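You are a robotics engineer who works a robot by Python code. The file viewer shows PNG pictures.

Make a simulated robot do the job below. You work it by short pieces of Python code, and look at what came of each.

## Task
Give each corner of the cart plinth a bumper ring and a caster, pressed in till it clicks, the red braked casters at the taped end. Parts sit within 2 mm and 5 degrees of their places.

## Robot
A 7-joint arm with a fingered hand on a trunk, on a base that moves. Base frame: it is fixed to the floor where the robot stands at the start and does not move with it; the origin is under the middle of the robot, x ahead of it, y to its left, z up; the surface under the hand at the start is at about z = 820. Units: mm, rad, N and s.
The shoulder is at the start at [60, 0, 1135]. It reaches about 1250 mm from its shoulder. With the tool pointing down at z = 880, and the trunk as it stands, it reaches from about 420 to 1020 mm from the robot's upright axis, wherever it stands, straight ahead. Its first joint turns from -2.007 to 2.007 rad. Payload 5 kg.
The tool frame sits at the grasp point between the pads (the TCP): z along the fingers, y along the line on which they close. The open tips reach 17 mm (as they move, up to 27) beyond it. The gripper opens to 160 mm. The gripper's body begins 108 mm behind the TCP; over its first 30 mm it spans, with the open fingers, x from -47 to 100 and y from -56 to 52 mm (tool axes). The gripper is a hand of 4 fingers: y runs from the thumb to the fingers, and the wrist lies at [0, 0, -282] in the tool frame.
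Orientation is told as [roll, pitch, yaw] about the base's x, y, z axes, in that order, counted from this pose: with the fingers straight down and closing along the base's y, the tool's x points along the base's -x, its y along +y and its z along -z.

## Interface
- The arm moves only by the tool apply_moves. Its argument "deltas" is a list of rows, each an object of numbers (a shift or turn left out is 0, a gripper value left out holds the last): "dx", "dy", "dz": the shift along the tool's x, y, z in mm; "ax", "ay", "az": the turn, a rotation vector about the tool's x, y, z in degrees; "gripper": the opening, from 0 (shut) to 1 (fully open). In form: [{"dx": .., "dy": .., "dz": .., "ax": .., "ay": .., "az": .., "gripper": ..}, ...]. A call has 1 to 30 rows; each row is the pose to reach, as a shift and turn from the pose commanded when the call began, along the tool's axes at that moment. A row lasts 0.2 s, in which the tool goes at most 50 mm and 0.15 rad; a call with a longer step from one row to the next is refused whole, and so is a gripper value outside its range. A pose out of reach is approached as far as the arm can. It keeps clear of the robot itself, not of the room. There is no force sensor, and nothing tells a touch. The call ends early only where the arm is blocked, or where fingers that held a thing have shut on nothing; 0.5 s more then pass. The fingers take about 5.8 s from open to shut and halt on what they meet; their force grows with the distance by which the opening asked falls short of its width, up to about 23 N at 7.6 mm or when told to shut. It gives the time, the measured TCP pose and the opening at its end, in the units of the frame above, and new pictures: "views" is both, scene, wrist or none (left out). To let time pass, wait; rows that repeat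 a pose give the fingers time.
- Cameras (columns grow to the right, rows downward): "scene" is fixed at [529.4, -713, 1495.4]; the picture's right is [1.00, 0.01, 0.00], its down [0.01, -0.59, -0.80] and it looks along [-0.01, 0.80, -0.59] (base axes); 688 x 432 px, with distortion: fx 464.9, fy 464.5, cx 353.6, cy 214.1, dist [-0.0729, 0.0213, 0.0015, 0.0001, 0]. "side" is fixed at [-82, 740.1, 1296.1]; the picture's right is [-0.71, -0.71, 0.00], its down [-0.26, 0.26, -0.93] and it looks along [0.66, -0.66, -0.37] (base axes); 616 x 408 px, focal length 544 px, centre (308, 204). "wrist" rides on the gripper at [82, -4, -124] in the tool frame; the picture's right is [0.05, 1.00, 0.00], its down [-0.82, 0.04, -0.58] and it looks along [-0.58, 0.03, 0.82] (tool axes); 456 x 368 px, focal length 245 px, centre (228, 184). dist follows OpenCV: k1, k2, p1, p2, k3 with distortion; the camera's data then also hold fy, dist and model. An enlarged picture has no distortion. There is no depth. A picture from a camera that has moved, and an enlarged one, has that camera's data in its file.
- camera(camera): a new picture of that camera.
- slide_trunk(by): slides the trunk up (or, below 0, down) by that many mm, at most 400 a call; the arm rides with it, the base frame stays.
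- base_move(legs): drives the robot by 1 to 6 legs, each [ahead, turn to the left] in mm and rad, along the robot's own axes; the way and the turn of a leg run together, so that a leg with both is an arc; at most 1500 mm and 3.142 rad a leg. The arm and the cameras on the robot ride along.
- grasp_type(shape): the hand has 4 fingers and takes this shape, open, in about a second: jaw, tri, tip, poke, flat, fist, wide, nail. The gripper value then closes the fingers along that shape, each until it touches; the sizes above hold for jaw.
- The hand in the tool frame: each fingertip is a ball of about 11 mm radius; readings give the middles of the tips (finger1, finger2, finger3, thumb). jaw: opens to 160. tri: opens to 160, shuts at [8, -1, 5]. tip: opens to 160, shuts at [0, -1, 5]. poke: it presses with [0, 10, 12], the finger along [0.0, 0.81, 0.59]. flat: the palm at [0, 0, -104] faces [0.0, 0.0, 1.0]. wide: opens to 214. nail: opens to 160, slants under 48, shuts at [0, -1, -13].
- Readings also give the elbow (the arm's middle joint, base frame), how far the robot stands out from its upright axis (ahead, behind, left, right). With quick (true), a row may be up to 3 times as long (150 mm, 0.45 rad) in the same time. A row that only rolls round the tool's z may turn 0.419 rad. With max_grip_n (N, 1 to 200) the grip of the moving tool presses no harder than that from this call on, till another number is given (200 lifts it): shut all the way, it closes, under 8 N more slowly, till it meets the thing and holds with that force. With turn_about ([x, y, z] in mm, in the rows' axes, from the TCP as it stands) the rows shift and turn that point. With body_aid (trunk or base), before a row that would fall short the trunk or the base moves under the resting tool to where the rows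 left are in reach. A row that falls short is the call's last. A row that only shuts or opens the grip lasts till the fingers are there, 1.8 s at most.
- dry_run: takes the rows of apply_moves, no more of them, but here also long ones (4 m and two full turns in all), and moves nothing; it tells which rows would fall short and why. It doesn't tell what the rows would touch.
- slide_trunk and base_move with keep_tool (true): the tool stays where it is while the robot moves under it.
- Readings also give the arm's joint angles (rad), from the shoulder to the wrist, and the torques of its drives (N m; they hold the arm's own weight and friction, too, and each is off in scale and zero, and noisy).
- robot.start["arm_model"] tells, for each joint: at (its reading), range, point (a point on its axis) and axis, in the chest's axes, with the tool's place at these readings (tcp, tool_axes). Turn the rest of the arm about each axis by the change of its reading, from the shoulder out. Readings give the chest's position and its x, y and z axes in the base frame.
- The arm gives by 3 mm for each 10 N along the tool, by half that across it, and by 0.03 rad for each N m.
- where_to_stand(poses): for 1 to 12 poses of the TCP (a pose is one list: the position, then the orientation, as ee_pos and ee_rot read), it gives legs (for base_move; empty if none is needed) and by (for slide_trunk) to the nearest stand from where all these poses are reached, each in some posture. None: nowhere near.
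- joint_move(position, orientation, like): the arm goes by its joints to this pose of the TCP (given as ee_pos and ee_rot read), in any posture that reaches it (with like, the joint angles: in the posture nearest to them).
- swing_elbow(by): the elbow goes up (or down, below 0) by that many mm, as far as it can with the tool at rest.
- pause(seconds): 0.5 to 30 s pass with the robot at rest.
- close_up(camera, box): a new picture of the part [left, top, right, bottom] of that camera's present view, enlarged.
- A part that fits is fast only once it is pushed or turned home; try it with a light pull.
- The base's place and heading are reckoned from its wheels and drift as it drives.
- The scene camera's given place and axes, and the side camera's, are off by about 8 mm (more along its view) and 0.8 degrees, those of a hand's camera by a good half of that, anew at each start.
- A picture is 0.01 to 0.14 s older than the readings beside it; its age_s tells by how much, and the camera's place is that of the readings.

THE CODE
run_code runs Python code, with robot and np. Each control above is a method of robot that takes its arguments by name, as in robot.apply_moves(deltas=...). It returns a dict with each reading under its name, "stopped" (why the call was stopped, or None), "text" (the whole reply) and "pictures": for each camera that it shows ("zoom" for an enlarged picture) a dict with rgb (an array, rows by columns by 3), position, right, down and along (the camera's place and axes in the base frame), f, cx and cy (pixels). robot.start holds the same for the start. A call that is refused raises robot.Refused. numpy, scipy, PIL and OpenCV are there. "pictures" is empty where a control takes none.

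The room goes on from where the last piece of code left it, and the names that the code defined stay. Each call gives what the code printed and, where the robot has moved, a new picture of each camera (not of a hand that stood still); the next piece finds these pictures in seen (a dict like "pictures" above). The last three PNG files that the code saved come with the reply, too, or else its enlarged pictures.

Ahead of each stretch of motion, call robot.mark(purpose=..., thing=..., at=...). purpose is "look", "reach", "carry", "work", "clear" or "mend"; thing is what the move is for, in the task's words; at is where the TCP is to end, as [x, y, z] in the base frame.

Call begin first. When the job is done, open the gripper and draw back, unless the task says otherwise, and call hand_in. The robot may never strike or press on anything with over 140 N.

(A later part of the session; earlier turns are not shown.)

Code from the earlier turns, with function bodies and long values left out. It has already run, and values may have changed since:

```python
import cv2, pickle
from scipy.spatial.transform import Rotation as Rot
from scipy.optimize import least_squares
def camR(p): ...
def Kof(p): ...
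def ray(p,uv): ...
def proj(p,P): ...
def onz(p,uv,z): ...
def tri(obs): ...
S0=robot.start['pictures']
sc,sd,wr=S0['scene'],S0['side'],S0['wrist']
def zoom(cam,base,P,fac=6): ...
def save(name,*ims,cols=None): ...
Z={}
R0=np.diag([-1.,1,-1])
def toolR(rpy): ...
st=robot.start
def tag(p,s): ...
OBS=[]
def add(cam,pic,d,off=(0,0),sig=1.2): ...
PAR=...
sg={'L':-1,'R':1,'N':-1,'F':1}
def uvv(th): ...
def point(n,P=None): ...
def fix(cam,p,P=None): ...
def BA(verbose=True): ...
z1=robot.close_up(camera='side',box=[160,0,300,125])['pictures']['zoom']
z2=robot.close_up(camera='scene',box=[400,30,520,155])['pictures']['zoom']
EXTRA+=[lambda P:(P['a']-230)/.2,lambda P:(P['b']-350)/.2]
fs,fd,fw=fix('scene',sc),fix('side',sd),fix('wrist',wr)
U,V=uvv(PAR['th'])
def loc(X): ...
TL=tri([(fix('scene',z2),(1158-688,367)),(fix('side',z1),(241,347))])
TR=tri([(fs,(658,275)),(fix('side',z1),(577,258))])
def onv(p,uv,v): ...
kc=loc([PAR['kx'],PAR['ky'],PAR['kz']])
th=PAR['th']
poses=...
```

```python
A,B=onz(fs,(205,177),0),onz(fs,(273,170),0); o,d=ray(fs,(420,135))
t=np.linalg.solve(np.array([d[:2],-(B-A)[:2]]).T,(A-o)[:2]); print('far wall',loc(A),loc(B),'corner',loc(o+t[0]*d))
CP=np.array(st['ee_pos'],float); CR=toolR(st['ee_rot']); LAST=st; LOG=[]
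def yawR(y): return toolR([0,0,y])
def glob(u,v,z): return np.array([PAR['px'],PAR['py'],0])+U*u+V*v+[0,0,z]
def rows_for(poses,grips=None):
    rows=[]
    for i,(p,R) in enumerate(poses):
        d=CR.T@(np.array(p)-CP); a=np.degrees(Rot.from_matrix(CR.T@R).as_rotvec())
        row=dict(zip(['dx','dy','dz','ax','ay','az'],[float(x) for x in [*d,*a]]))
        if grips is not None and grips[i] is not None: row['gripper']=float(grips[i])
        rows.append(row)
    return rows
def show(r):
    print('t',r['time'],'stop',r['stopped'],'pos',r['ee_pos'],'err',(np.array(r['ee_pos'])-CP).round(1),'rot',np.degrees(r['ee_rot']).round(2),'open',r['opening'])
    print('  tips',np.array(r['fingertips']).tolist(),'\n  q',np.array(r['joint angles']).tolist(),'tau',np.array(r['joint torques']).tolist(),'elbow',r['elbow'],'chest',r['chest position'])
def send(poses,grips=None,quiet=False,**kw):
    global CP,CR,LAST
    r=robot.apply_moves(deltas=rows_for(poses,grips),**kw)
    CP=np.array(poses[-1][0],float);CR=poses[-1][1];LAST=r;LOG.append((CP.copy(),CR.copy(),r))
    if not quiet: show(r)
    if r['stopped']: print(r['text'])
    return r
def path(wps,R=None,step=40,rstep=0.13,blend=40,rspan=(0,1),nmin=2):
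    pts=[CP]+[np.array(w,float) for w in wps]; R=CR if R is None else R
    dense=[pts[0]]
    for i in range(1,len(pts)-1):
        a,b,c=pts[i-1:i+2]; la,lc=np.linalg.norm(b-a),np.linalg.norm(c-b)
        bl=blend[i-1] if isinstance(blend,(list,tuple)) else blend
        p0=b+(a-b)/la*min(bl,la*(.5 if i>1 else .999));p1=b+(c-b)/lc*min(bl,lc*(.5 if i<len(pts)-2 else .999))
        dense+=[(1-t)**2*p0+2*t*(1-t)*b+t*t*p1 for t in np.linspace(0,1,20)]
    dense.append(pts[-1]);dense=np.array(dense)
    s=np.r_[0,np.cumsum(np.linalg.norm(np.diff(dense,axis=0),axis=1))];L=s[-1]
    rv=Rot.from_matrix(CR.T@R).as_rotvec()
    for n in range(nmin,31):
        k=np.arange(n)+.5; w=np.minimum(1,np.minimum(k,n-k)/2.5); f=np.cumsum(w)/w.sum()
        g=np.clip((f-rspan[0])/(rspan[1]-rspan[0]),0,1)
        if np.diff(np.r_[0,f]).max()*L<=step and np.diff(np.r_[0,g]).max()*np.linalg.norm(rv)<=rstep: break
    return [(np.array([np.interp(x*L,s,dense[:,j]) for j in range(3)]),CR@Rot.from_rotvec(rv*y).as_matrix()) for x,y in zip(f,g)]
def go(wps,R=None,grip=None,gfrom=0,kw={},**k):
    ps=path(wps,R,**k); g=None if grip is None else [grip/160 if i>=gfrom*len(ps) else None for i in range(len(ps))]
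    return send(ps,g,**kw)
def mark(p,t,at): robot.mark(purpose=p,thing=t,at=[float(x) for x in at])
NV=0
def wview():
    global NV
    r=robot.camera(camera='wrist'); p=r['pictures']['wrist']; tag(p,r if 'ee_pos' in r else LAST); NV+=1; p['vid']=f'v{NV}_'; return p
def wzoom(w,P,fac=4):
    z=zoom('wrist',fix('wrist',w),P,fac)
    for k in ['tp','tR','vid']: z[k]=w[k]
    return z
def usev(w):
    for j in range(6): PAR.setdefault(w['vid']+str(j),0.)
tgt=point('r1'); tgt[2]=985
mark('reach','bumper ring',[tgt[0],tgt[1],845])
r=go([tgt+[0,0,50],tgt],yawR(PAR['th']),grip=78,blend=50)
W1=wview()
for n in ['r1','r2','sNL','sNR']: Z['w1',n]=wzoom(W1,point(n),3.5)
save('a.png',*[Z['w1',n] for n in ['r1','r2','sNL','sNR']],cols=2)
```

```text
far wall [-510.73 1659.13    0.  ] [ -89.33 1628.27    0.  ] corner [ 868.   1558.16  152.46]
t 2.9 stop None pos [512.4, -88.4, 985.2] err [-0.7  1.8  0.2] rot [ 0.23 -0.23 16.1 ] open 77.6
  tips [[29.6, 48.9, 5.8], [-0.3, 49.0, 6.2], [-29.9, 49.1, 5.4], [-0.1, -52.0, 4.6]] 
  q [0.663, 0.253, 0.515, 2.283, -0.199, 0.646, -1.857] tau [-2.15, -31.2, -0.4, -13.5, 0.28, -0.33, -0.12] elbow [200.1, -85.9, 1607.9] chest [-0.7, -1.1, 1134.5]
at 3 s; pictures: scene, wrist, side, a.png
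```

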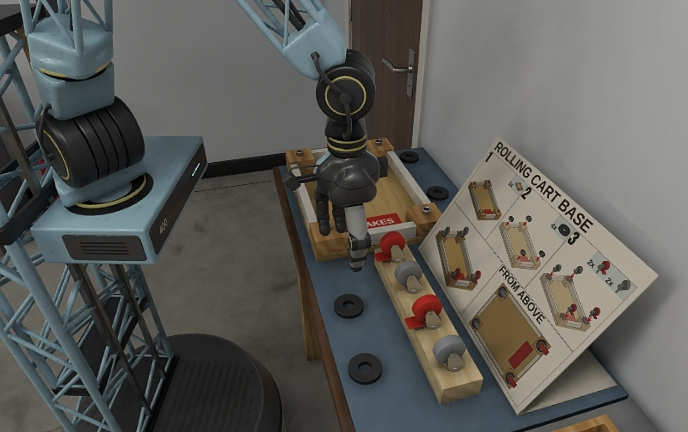

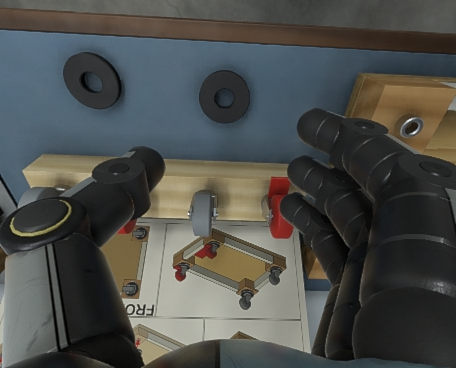

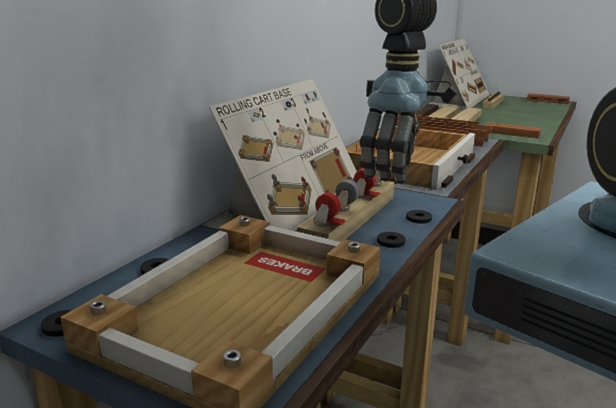

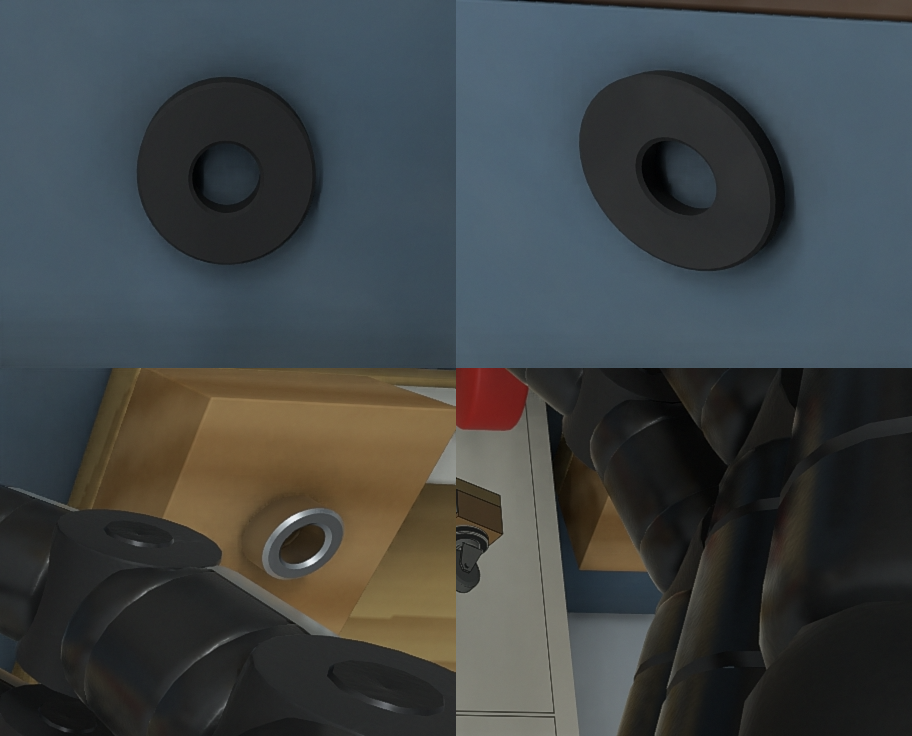

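```python
usev(W1)
add('wrist',Z['w1','r1'],{'r1':(224.8,177.3)})
add('wrist',Z['w1','r2'],{'r2':(677.7,177.2)},(456,0))
add('wrist',Z['w1','sNL'],{'sNL':(303.5,544.7),'sNL.NL':(211,398)},(0,368))
BA()
def circle(c,r,ax=(0,0,1),n=72):
    ax=np.array(ax,float);ax/=np.linalg.norm(ax);a=np.cross(ax,[1,0,0] if abs(ax[0])<.9 else [0,1,0]);a/=np.linalg.norm(a);b=np.cross(ax,a)
    t=np.linspace(0,2*np.pi,n,endpoint=False);return np.array(c)+r*(np.outer(np.cos(t),a)+np.outer(np.sin(t),b))
def draw(cam,p,curves,sc_=1,col=(0,255,0),gain=1.6):
    q=fix(cam,p); im=(255*(p['rgb']/255.)**(1/gain)).astype(np.uint8)
    if sc_!=1: im=cv2.resize(im,None,fx=sc_,fy=sc_,interpolation=cv2.INTER_CUBIC)
    im=np.ascontiguousarray(im)
    for c in curves:
        for uv in np.atleast_2d(proj(q,c)):
            x,y=np.floor(uv*sc_).astype(int)
            if 0<=x<im.shape[1] and 0<=y<im.shape[0]: im[y,x]=col
    return im
def tipsW(s=None):
    s=s or LAST; return np.array(s['ee_pos'])+np.array(s['fingertips'])@toolR(s['ee_rot']).T
def tipcurves(cam,p): 
    o=fix(cam,p)['position']; return [circle(t,11,t-o,48) for t in tipsW()]
za=zoom('scene',fs,CP,5);zb=zoom('side',fd,CP,5)
save('a.png',draw('wrist',W1,tipcurves('wrist',W1),3))
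save('b.png',draw('scene',za,tipcurves('scene',za)),draw('side',zb,tipcurves('side',zb)))
U,V=uvv(PAR['th'])
def stem(i,z=None):
    u,v=uvv(PAR['kth']); return np.array([PAR['kx'],PAR['ky'],PAR['kz'] if z is None else z])+v*(135-90*(i-1))
Z['w1','c2']=wzoom(W1,stem(2,890),5);Z['w1','c1']=wzoom(W1,stem(1,890),4);Z['w1','k']=wzoom(W1,point('k.NL'),4)
save('c.png',*[draw('wrist',Z['w1',n],[],2) for n in ['c2','c1','k']],cols=2)
```

```text
px=529.01(2.28) py=281.13(1.99) th=0.2811(0.00) a=230.01(0.17) b=350.09(0.20) w=69.28(0.12) zb=875.27(2.56) zs=887.30(2.56) zr=828.57(2.58) r1x=515.72(1.87) r1y=-94.29(1.97) r2x=546.20(1.75) r2y=-237.08(1.96) r3x=741.36(2.40) r3y=306.63(2.06) r4x=683.86(2.69) r4y=501.69(2.47) kx=650.77(1.83) ky=-122.42(1.88) kth=0.2801(0.00) kw=69.52(0.34) kl=349.72(0.54) kz=859.64(2.58) scene0=3.09(1.95) scene1=2.61(2.44) scene2=-4.80(2.52) scene3=0.56(0.06) scene4=0.11(0.11) scene5=0.09(0.09) side0=0.61(3.59) side1=0.95(2.52) side2=9.40(2.17) side3=0.31(0.04) side4=-0.05(0.11) side5=-0.19(0.06) wrist0=-2.64(2.04) wrist1=2.45(2.07) wrist2=0.45(2.58) wrist3=0.15(0.22) wrist4=-0.25(0.21) wrist5=0.11(0.14)
rms 0.6585894699091909 [('scene', 'sFL.NR', [-2.6, 0.6]), ('side', 'sNL.NR', [-2.8, 0.2])]
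at 3 s; pictures: a.png, b.png, c.png
```

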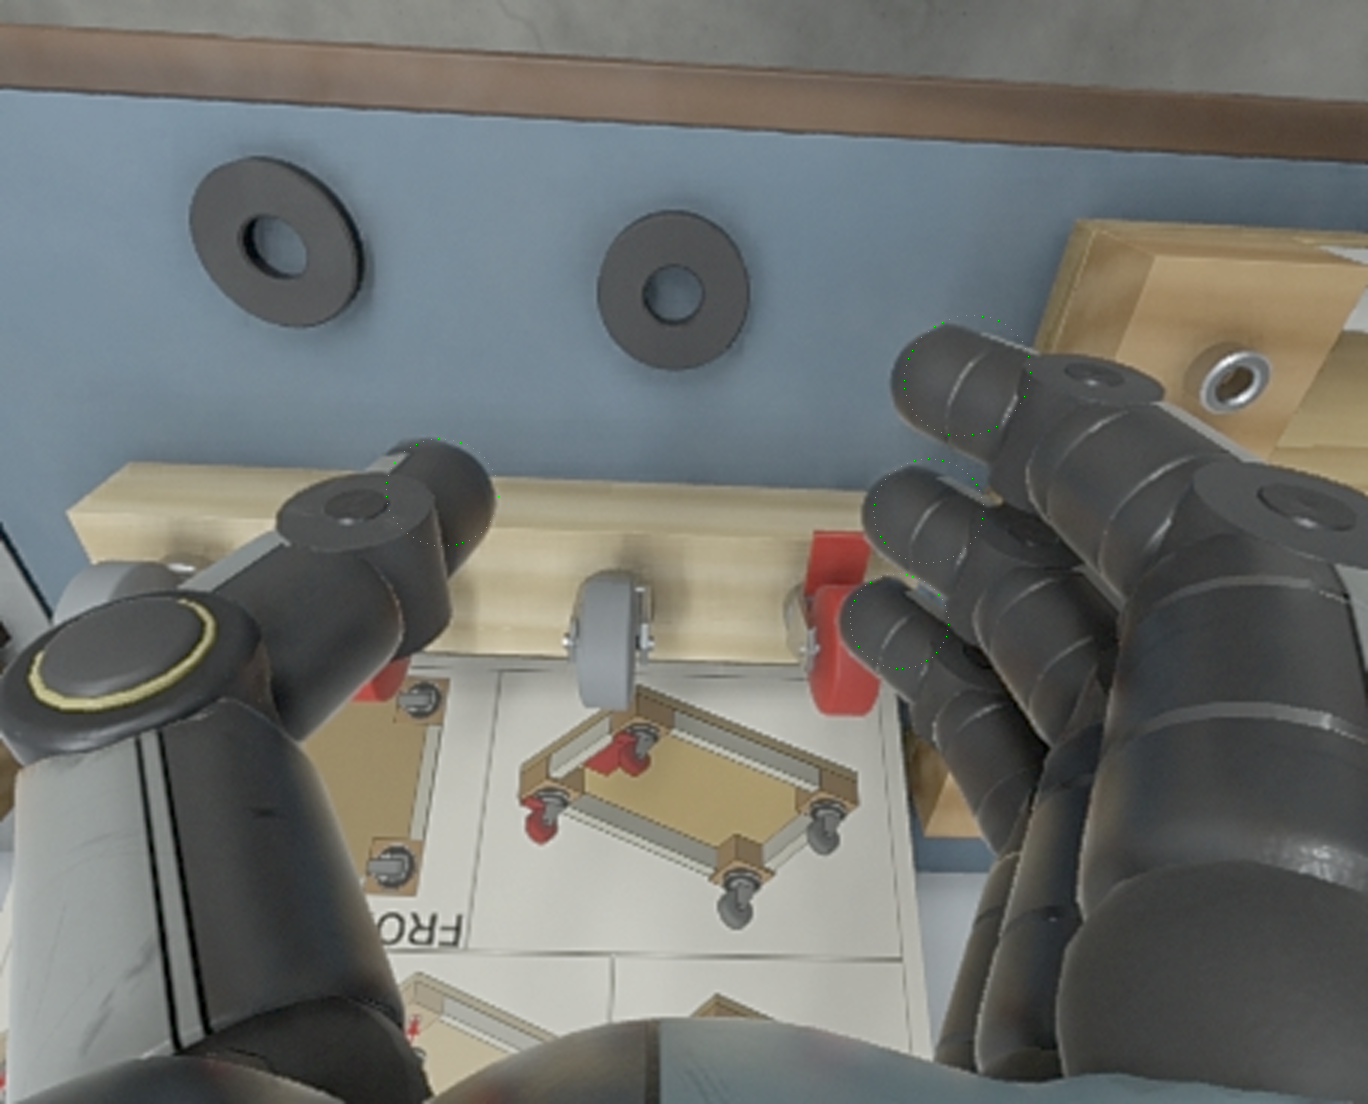

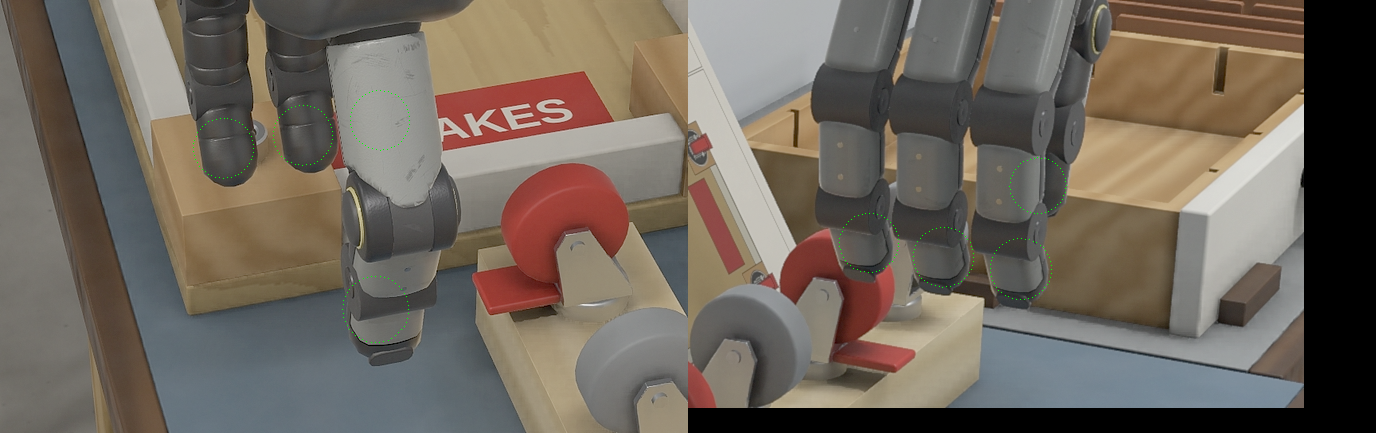

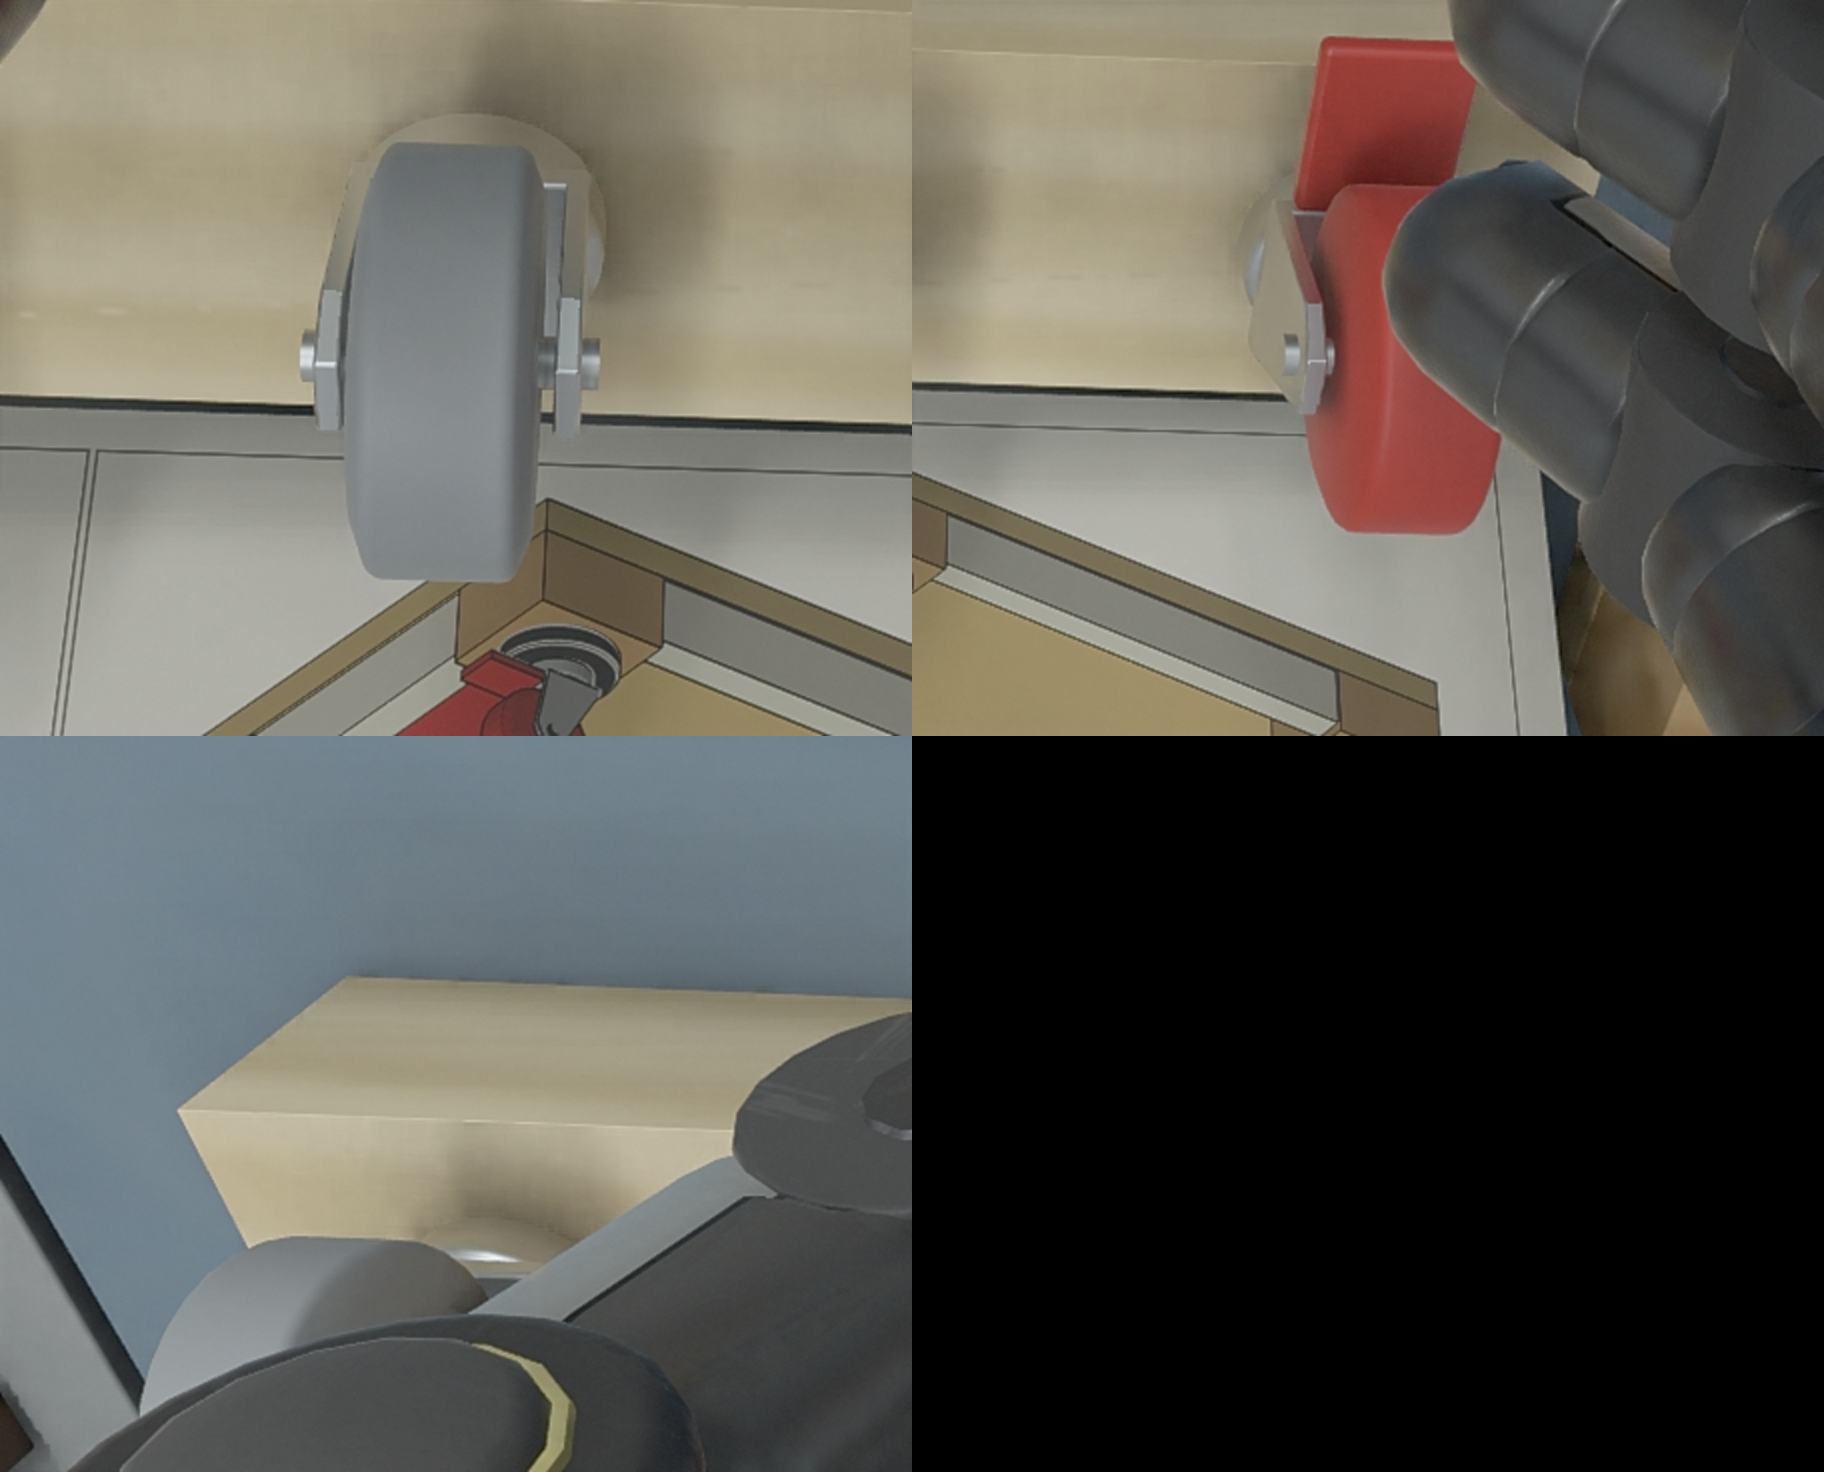

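```python
add('wrist',Z['w1','k'],{'k.NL':(178/2,(1110-736)/2)})
PAR['yd']=38.; PAR['ye']=38.
YM={}
_point=point
def point(n,P=None):
    P=P or PAR
    if n[0]=='y':
        tp,tR,ax,s,vid=YM[n]; d=tR@(np.array([0,0,-282.])+s*(P['yd'] if s>0 else P['ye'])*ax)
        if vid+'0' in P:
            g=np.array([P[vid+str(j)] for j in range(6)]); return tp+g[:3]+Rot.from_rotvec(np.radians(g[3:])).apply(d)
        return tp+d
    return _point(n,P)
EXTRA.append(lambda P:(P['yd']-P['ye'])/.5)
def yellow(w,cam,addit=True):
    q7=LAST['joint angles'][6]; ax=np.array([np.cos(q7),-np.sin(q7),0]); base=fix(cam,S0[cam])
    c=w['tp']+w['tR']@[0,0,-282.]; n=w['tR']@ax; s=np.sign((base['position']-c)@n)
    name='y'+cam+w['vid']; YM[name]=(w['tp'],w['tR'],ax,s,w['vid']); c=point(name)
    z=zoom(cam,base,c,4); q=fix(cam,z); im=z['rgb'].astype(float)
    m=((im[...,0]+im[...,1])/2-im[...,2]>18)&(im[...,1]>.82*im[...,0])
    ys,xs=np.nonzero(m); d=np.stack([(xs+.5-q['cx'])/q['f'],(ys+.5-q['cy'])/q['f'],np.ones(len(xs))],1)@camR(q)
    X=q['position']+d*(((c-q['position'])@n)/(d@n))[:,None]; e1=w['tR'][:,2];e2=np.cross(n,e1)
    xy=np.stack([(X-c)@e1,(X-c)@e2],1); x=np.array([0,0,YR])
    for tol in [7,4,2.5,2.5]:
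        k=abs(np.hypot(*(xy-x[:2]).T)-x[2])<tol
        if k.sum()<50: print('no ring',cam); return z['rgb']
        x=least_squares(lambda x:np.hypot(*(xy[k]-x[:2]).T)-x[2],x,loss='soft_l1').x
    c2=c+x[0]*e1+x[1]*e2; print(cam,'yellow off',c2-c,'R',x[2].round(2),k.sum(),'facing',abs(n@(c-q['position']))/np.linalg.norm(c-q['position']))
    if addit: add(cam,z,{name:proj(q,c2)},sig=1.2)
    return draw(cam,z,[circle(c2,x[2],n)],col=(255,0,0))
YR=31
save('a.png',yellow(W1,'scene',False),yellow(W1,'side',False))
```

```text
scene yellow off [ 3.34  0.01 -4.58] R 26.18 3468 facing 0.9297685147865385
side yellow off [ 3.96 -0.01 -2.7 ] R 26.02 1072 facing 0.7971035118580437
at 3 s; pictures: a.png
```

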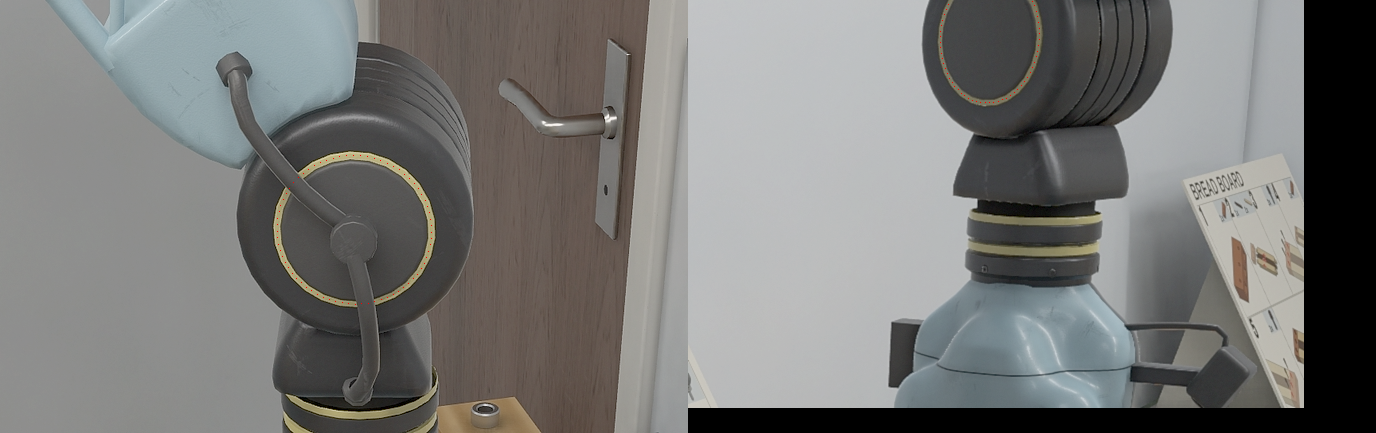

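```python
YR=26.1
yellow(W1,'scene');yellow(W1,'side');BA()
U,V=uvv(PAR['th'])
def ringcurves(c,n=(0,0,1),t=10,R=29,r=11):
    n=np.array(n,float);return [circle(c,R-1,n),circle(c-n*(t-1),R,n),circle(c,r+1,n,36),circle(c-n*(t-1),r,n,36)]
save('a.png',draw('scene',Z['scene','r1'],ringcurves(point('r1')),3)[400:1000,700:1400],draw('side',Z['side','r1'],ringcurves(point('r1')),3)[350:950,600:1300],draw('wrist',Z['w1','r1'],ringcurves(point('r1')),3)[210:810,330:1030],draw('wrist',Z['w1','r2'],ringcurves(point('r2')),3)[210:810,330:1030],cols=2)
save('b.png',draw('wrist',W1,tipcurves('wrist',W1),3)[250:750,300:1100],draw('scene',za,tipcurves('scene',za),2)[150:750,300:1100],draw('side',zb,tipcurves('side',zb),2)[150:750,100:900],cols=2)
p=fix('wrist',Z['w1','k']);o,d=ray(p,(348/2,(977-736)/2));k=point('k.NL');t=(k-o)[:2]@d[:2]/(d[:2]@d[:2]);print('table z',o+t*d,k)
```

```text
scene yellow off [ 3.34  0.01 -4.58] R 26.18 3471 facing 0.9297685147865385
side yellow off [ 3.96 -0.01 -2.68] R 26.0 1078 facing 0.7971035118580437
px=525.69(1.02) py=282.45(1.26) th=0.2826(0.00) a=230.08(0.17) b=350.12(0.20) w=69.31(0.12) zb=877.83(0.62) zs=889.87(0.63) zr=831.08(0.67) r1x=512.86(0.80) r1y=-93.23(1.25) r2x=543.45(0.79) r2y=-235.93(1.26) r3x=738.14(1.22) r3y=308.56(1.40) r4x=680.39(1.50) r4y=503.47(1.98) kx=648.11(0.76) ky=-121.04(1.23) kth=0.2819(0.00) kw=69.51(0.34) kl=349.89(0.53) kz=862.25(0.65) scene0=0.60(1.24) scene1=-0.65(0.91) scene2=-6.03(1.87) scene3=0.54(0.06) scene4=0.07(0.09) scene5=0.01(0.07) side0=3.16(2.26) side1=-0.36(0.90) side2=5.33(1.21) side3=0.31(0.03) side4=-0.13(0.10) side5=-0.23(0.05) wrist0=-1.92(1.44) wrist1=2.44(1.10) wrist2=-2.92(0.80) wrist3=0.31(0.21) wrist4=-0.09(0.16) wrist5=0.14(0.12) yd=40.51(1.37) ye=40.54(1.39)
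rms 0.6727352968081532 [('scene', 'sFL.NR', [-2.5, 0.5]), ('side', 'sNL.NR', [-2.9, 0.2])]
table z [ 663.38 -298.75  820.63] [ 663.38 -298.75  862.25]
at 3 s; pictures: a.png, b.png
```

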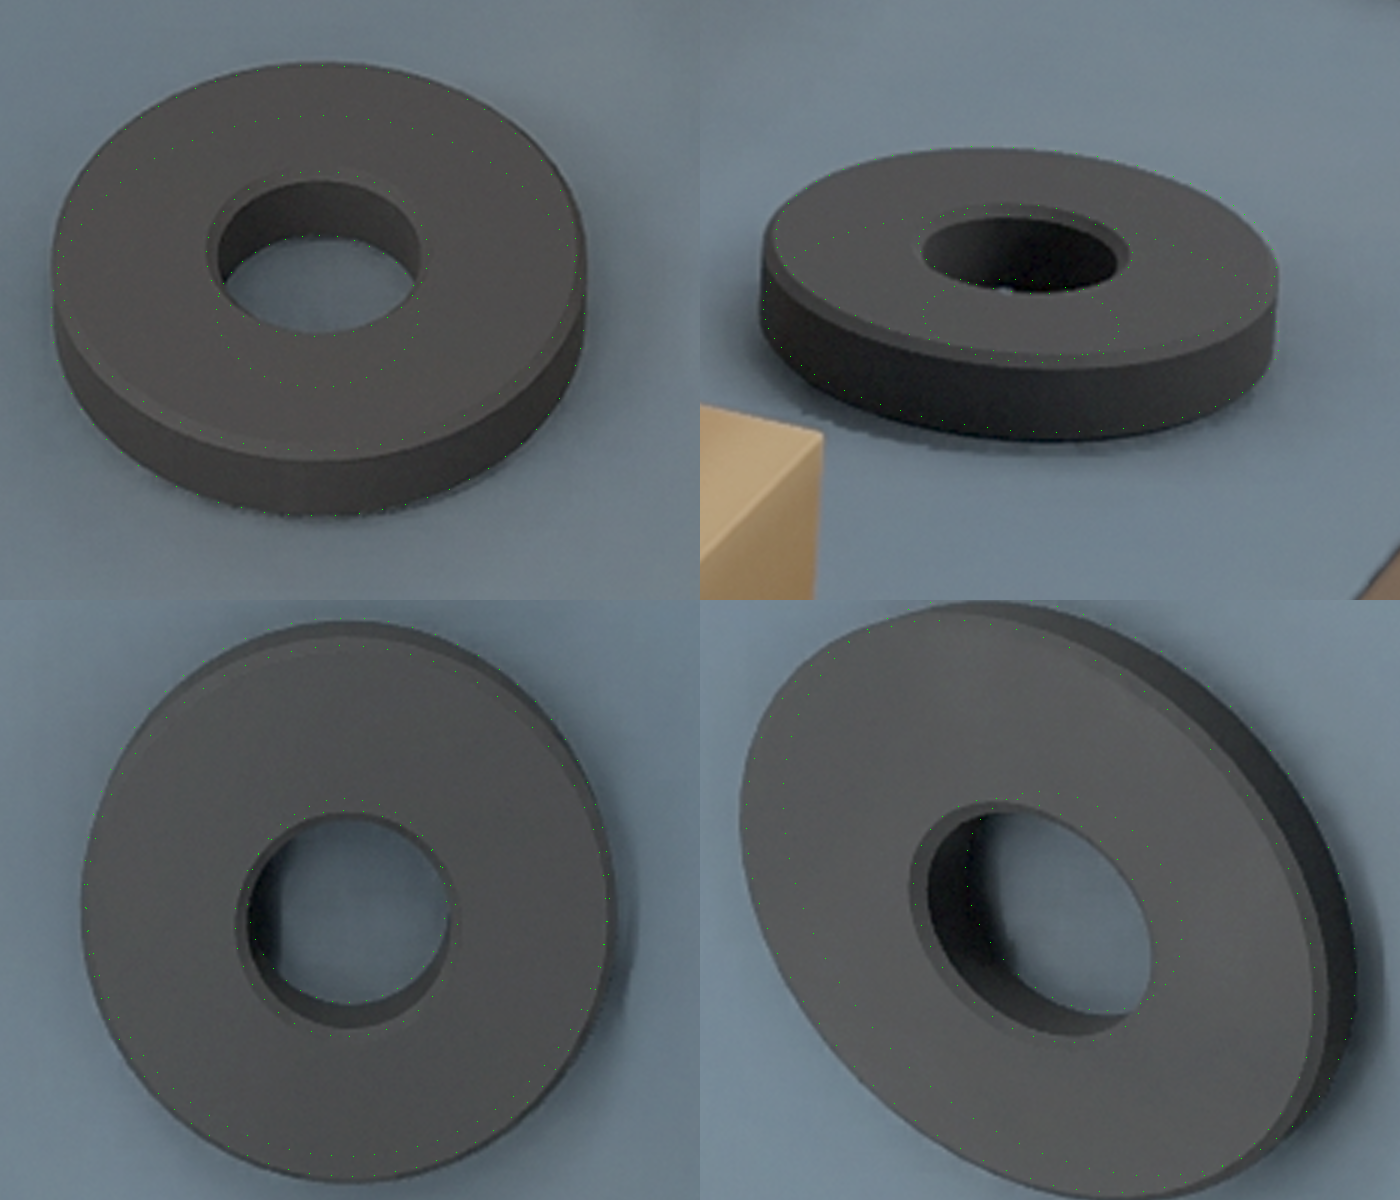

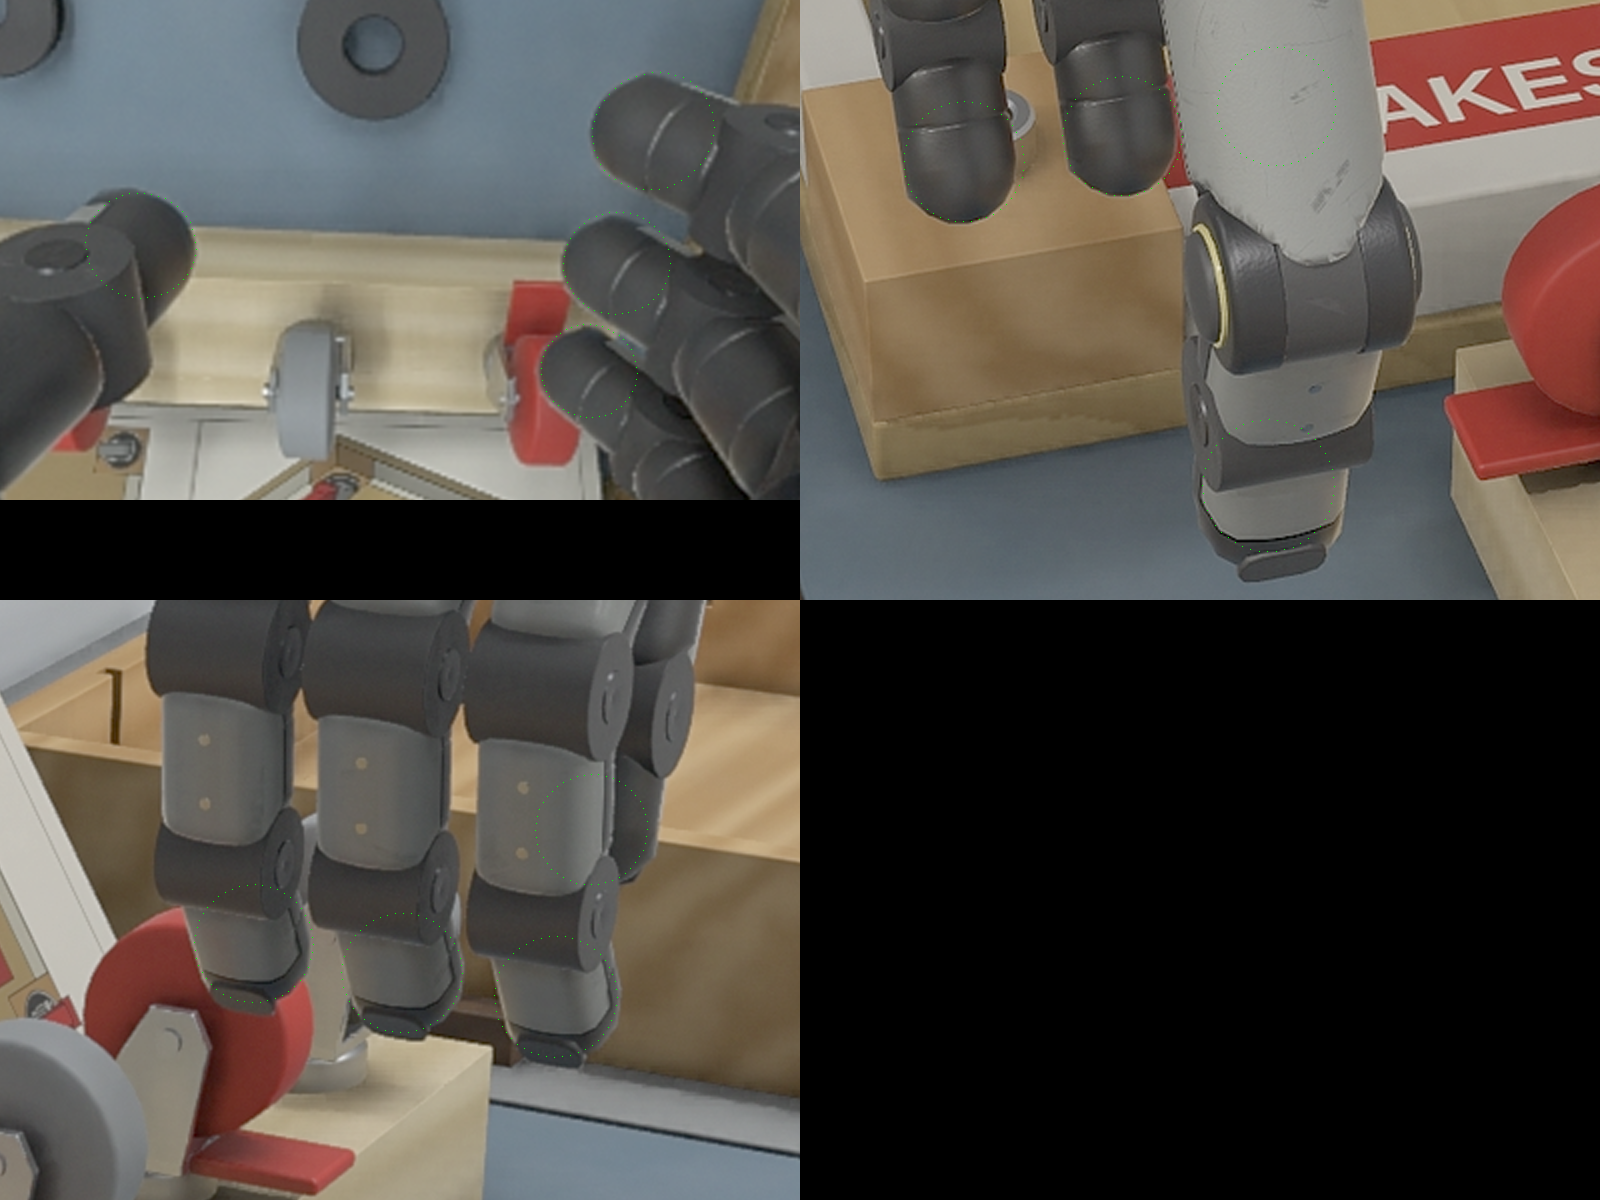

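```python
CP=CP+0.6*(np.array(LAST['ee_pos'])-CP)
tgt=point('r1'); tgt[2]=838.3
mark('reach','bumper ring',tgt)
ps=path([tgt+[0,0,3]],step=35)+[(tgt,CR)]
r=send(ps)
W2=wview();usev(W2)
Z['w2','r1']=wzoom(W2,point('r1'),2.2)
yellow(W2,'scene');yellow(W2,'side')
def both(P,fac=6,curves=[],tips=False,s=1):
    out=[]
    global ZS
    ZS={}
    for cam in ['scene','side']:
        z=zoom(cam,fix(cam,S0[cam]),P,fac); ZS[cam]=z
        out.append(draw(cam,z,list(curves)+(tipcurves(cam,z) if tips else []),s))
    return out
save('a.png',*both(point('r1'),6,tips=True))
save('b.png',draw('wrist',Z['w2','r1'],ringcurves(point('r1'))+tipcurves('wrist',Z['w2','r1']),2))
```

```text
t 5.0 stop None pos [511.4, -91.9, 840.3] err [-1.5  1.3  2. ] rot [ 0.86 -0.17 16.27] open 77.9
  tips [[29.6, 48.9, 5.8], [0.7, 49.5, 5.3], [-29.9, 49.1, 5.4], [-0.1, -52.0, 4.6]] 
  q [0.489, 0.536, 0.318, 2.321, -0.45, 0.342, -1.641] tau [-1.31, -36.07, -0.82, -6.67, 0.14, -0.47, -0.22] elbow [324.7, -124.8, 1541.4] chest [-1.0, -1.1, 1134.6]
scene yellow off [0.78 0.16 0.4 ] R 26.07 2422 facing 0.8140095052131187
side yellow off [0.55 0.11 0.76] R 25.91 1763 facing 0.9011678535708155
at 5 s; pictures: scene, wrist, side, a.png, b.png
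```

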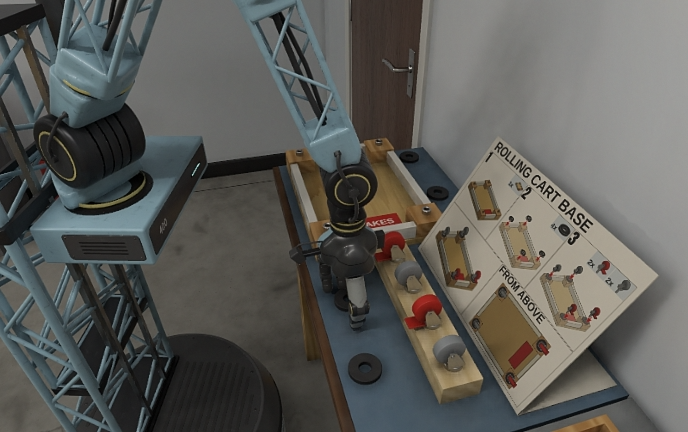

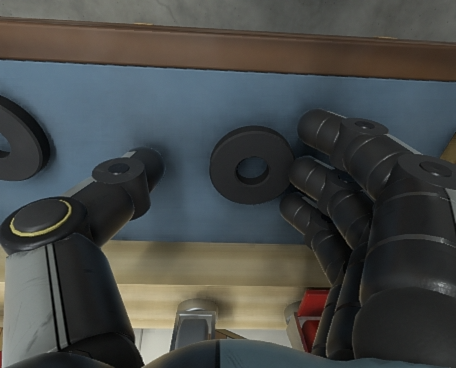

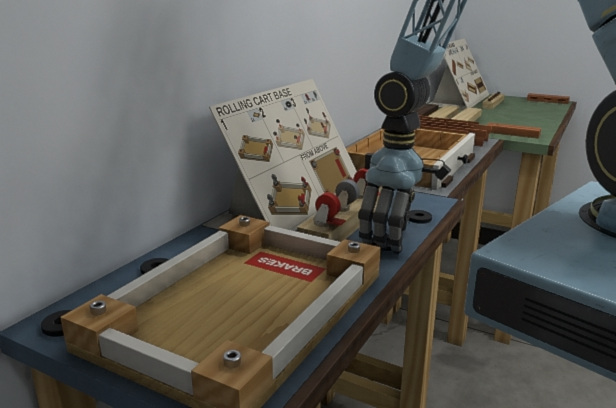

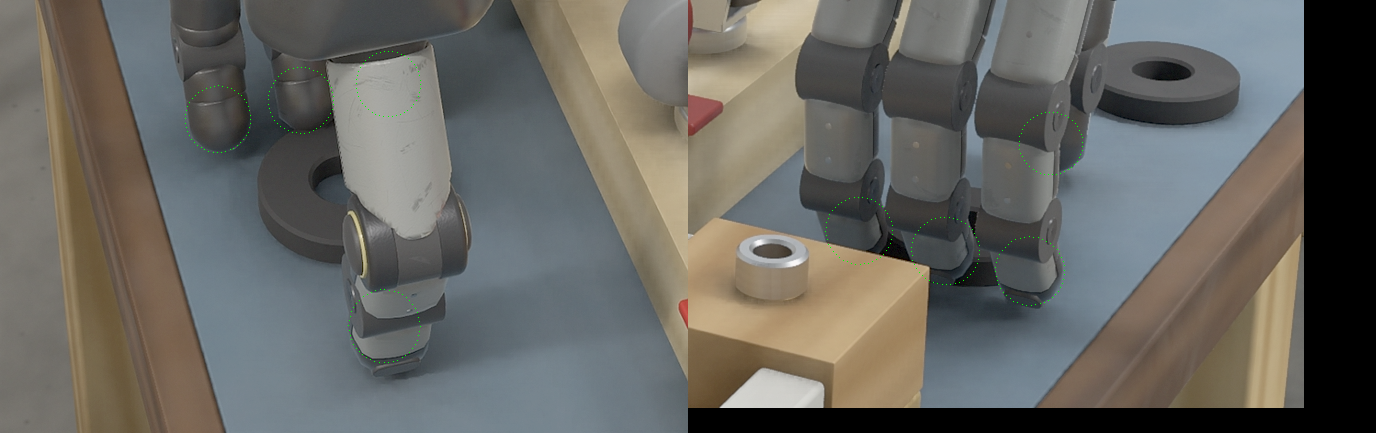

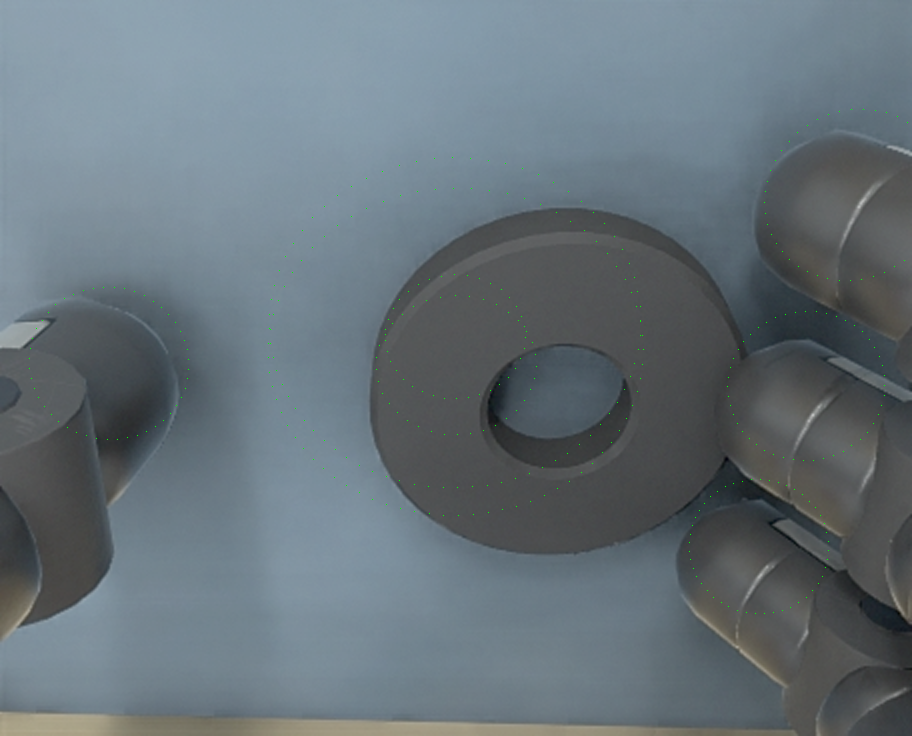

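```python
save('a.png',*both(point('r1'),6,ringcurves(point('r1'))+ringcurves(point('r2'))))
for w in [wr,W1,W2,Z['w2','r1']]:
    print(w['tR'].T@(w['position']-w['tp']), (camR(w)@w['tR']).round(4).tolist(),w['tp'])
r=robot.camera(camera='wrist');print(r['text'],r.keys())
save('b.png',draw('wrist',W2,ringcurves(point('r1'))+ringcurves(point('r2'))+tipcurves('wrist',W2),3))
```

```text
[  80.3    -1.92 -124.6 ] [[0.0508, 0.9988, -0.0003], [-0.8159, 0.0413, -0.5767], [-0.576, 0.0295, 0.817]] [ 718.2  141.3 1115.5]
[  81.24   -3.59 -125.04] [[0.0541, 0.9985, 0.0009], [-0.8177, 0.0448, -0.574], [-0.5731, 0.0303, 0.8188]] [512.4 -88.4 985.2]
[  79.77   -4.29 -126.92] [[0.0511, 0.9987, 0.0018], [-0.8145, 0.0427, -0.5786], [-0.5779, 0.0281, 0.8157]] [511.4 -91.9 840.3]
[  79.77   -4.29 -126.92] [[0.0511, 0.9987, 0.0018], [-0.8145, 0.0427, -0.5786], [-0.5779, 0.0281, 0.8157]] [511.4 -91.9 840.3]
taken dict_keys(['stopped', 'text', 'taken', 'pictures'])
at 5 s; pictures: a.png, b.png
```

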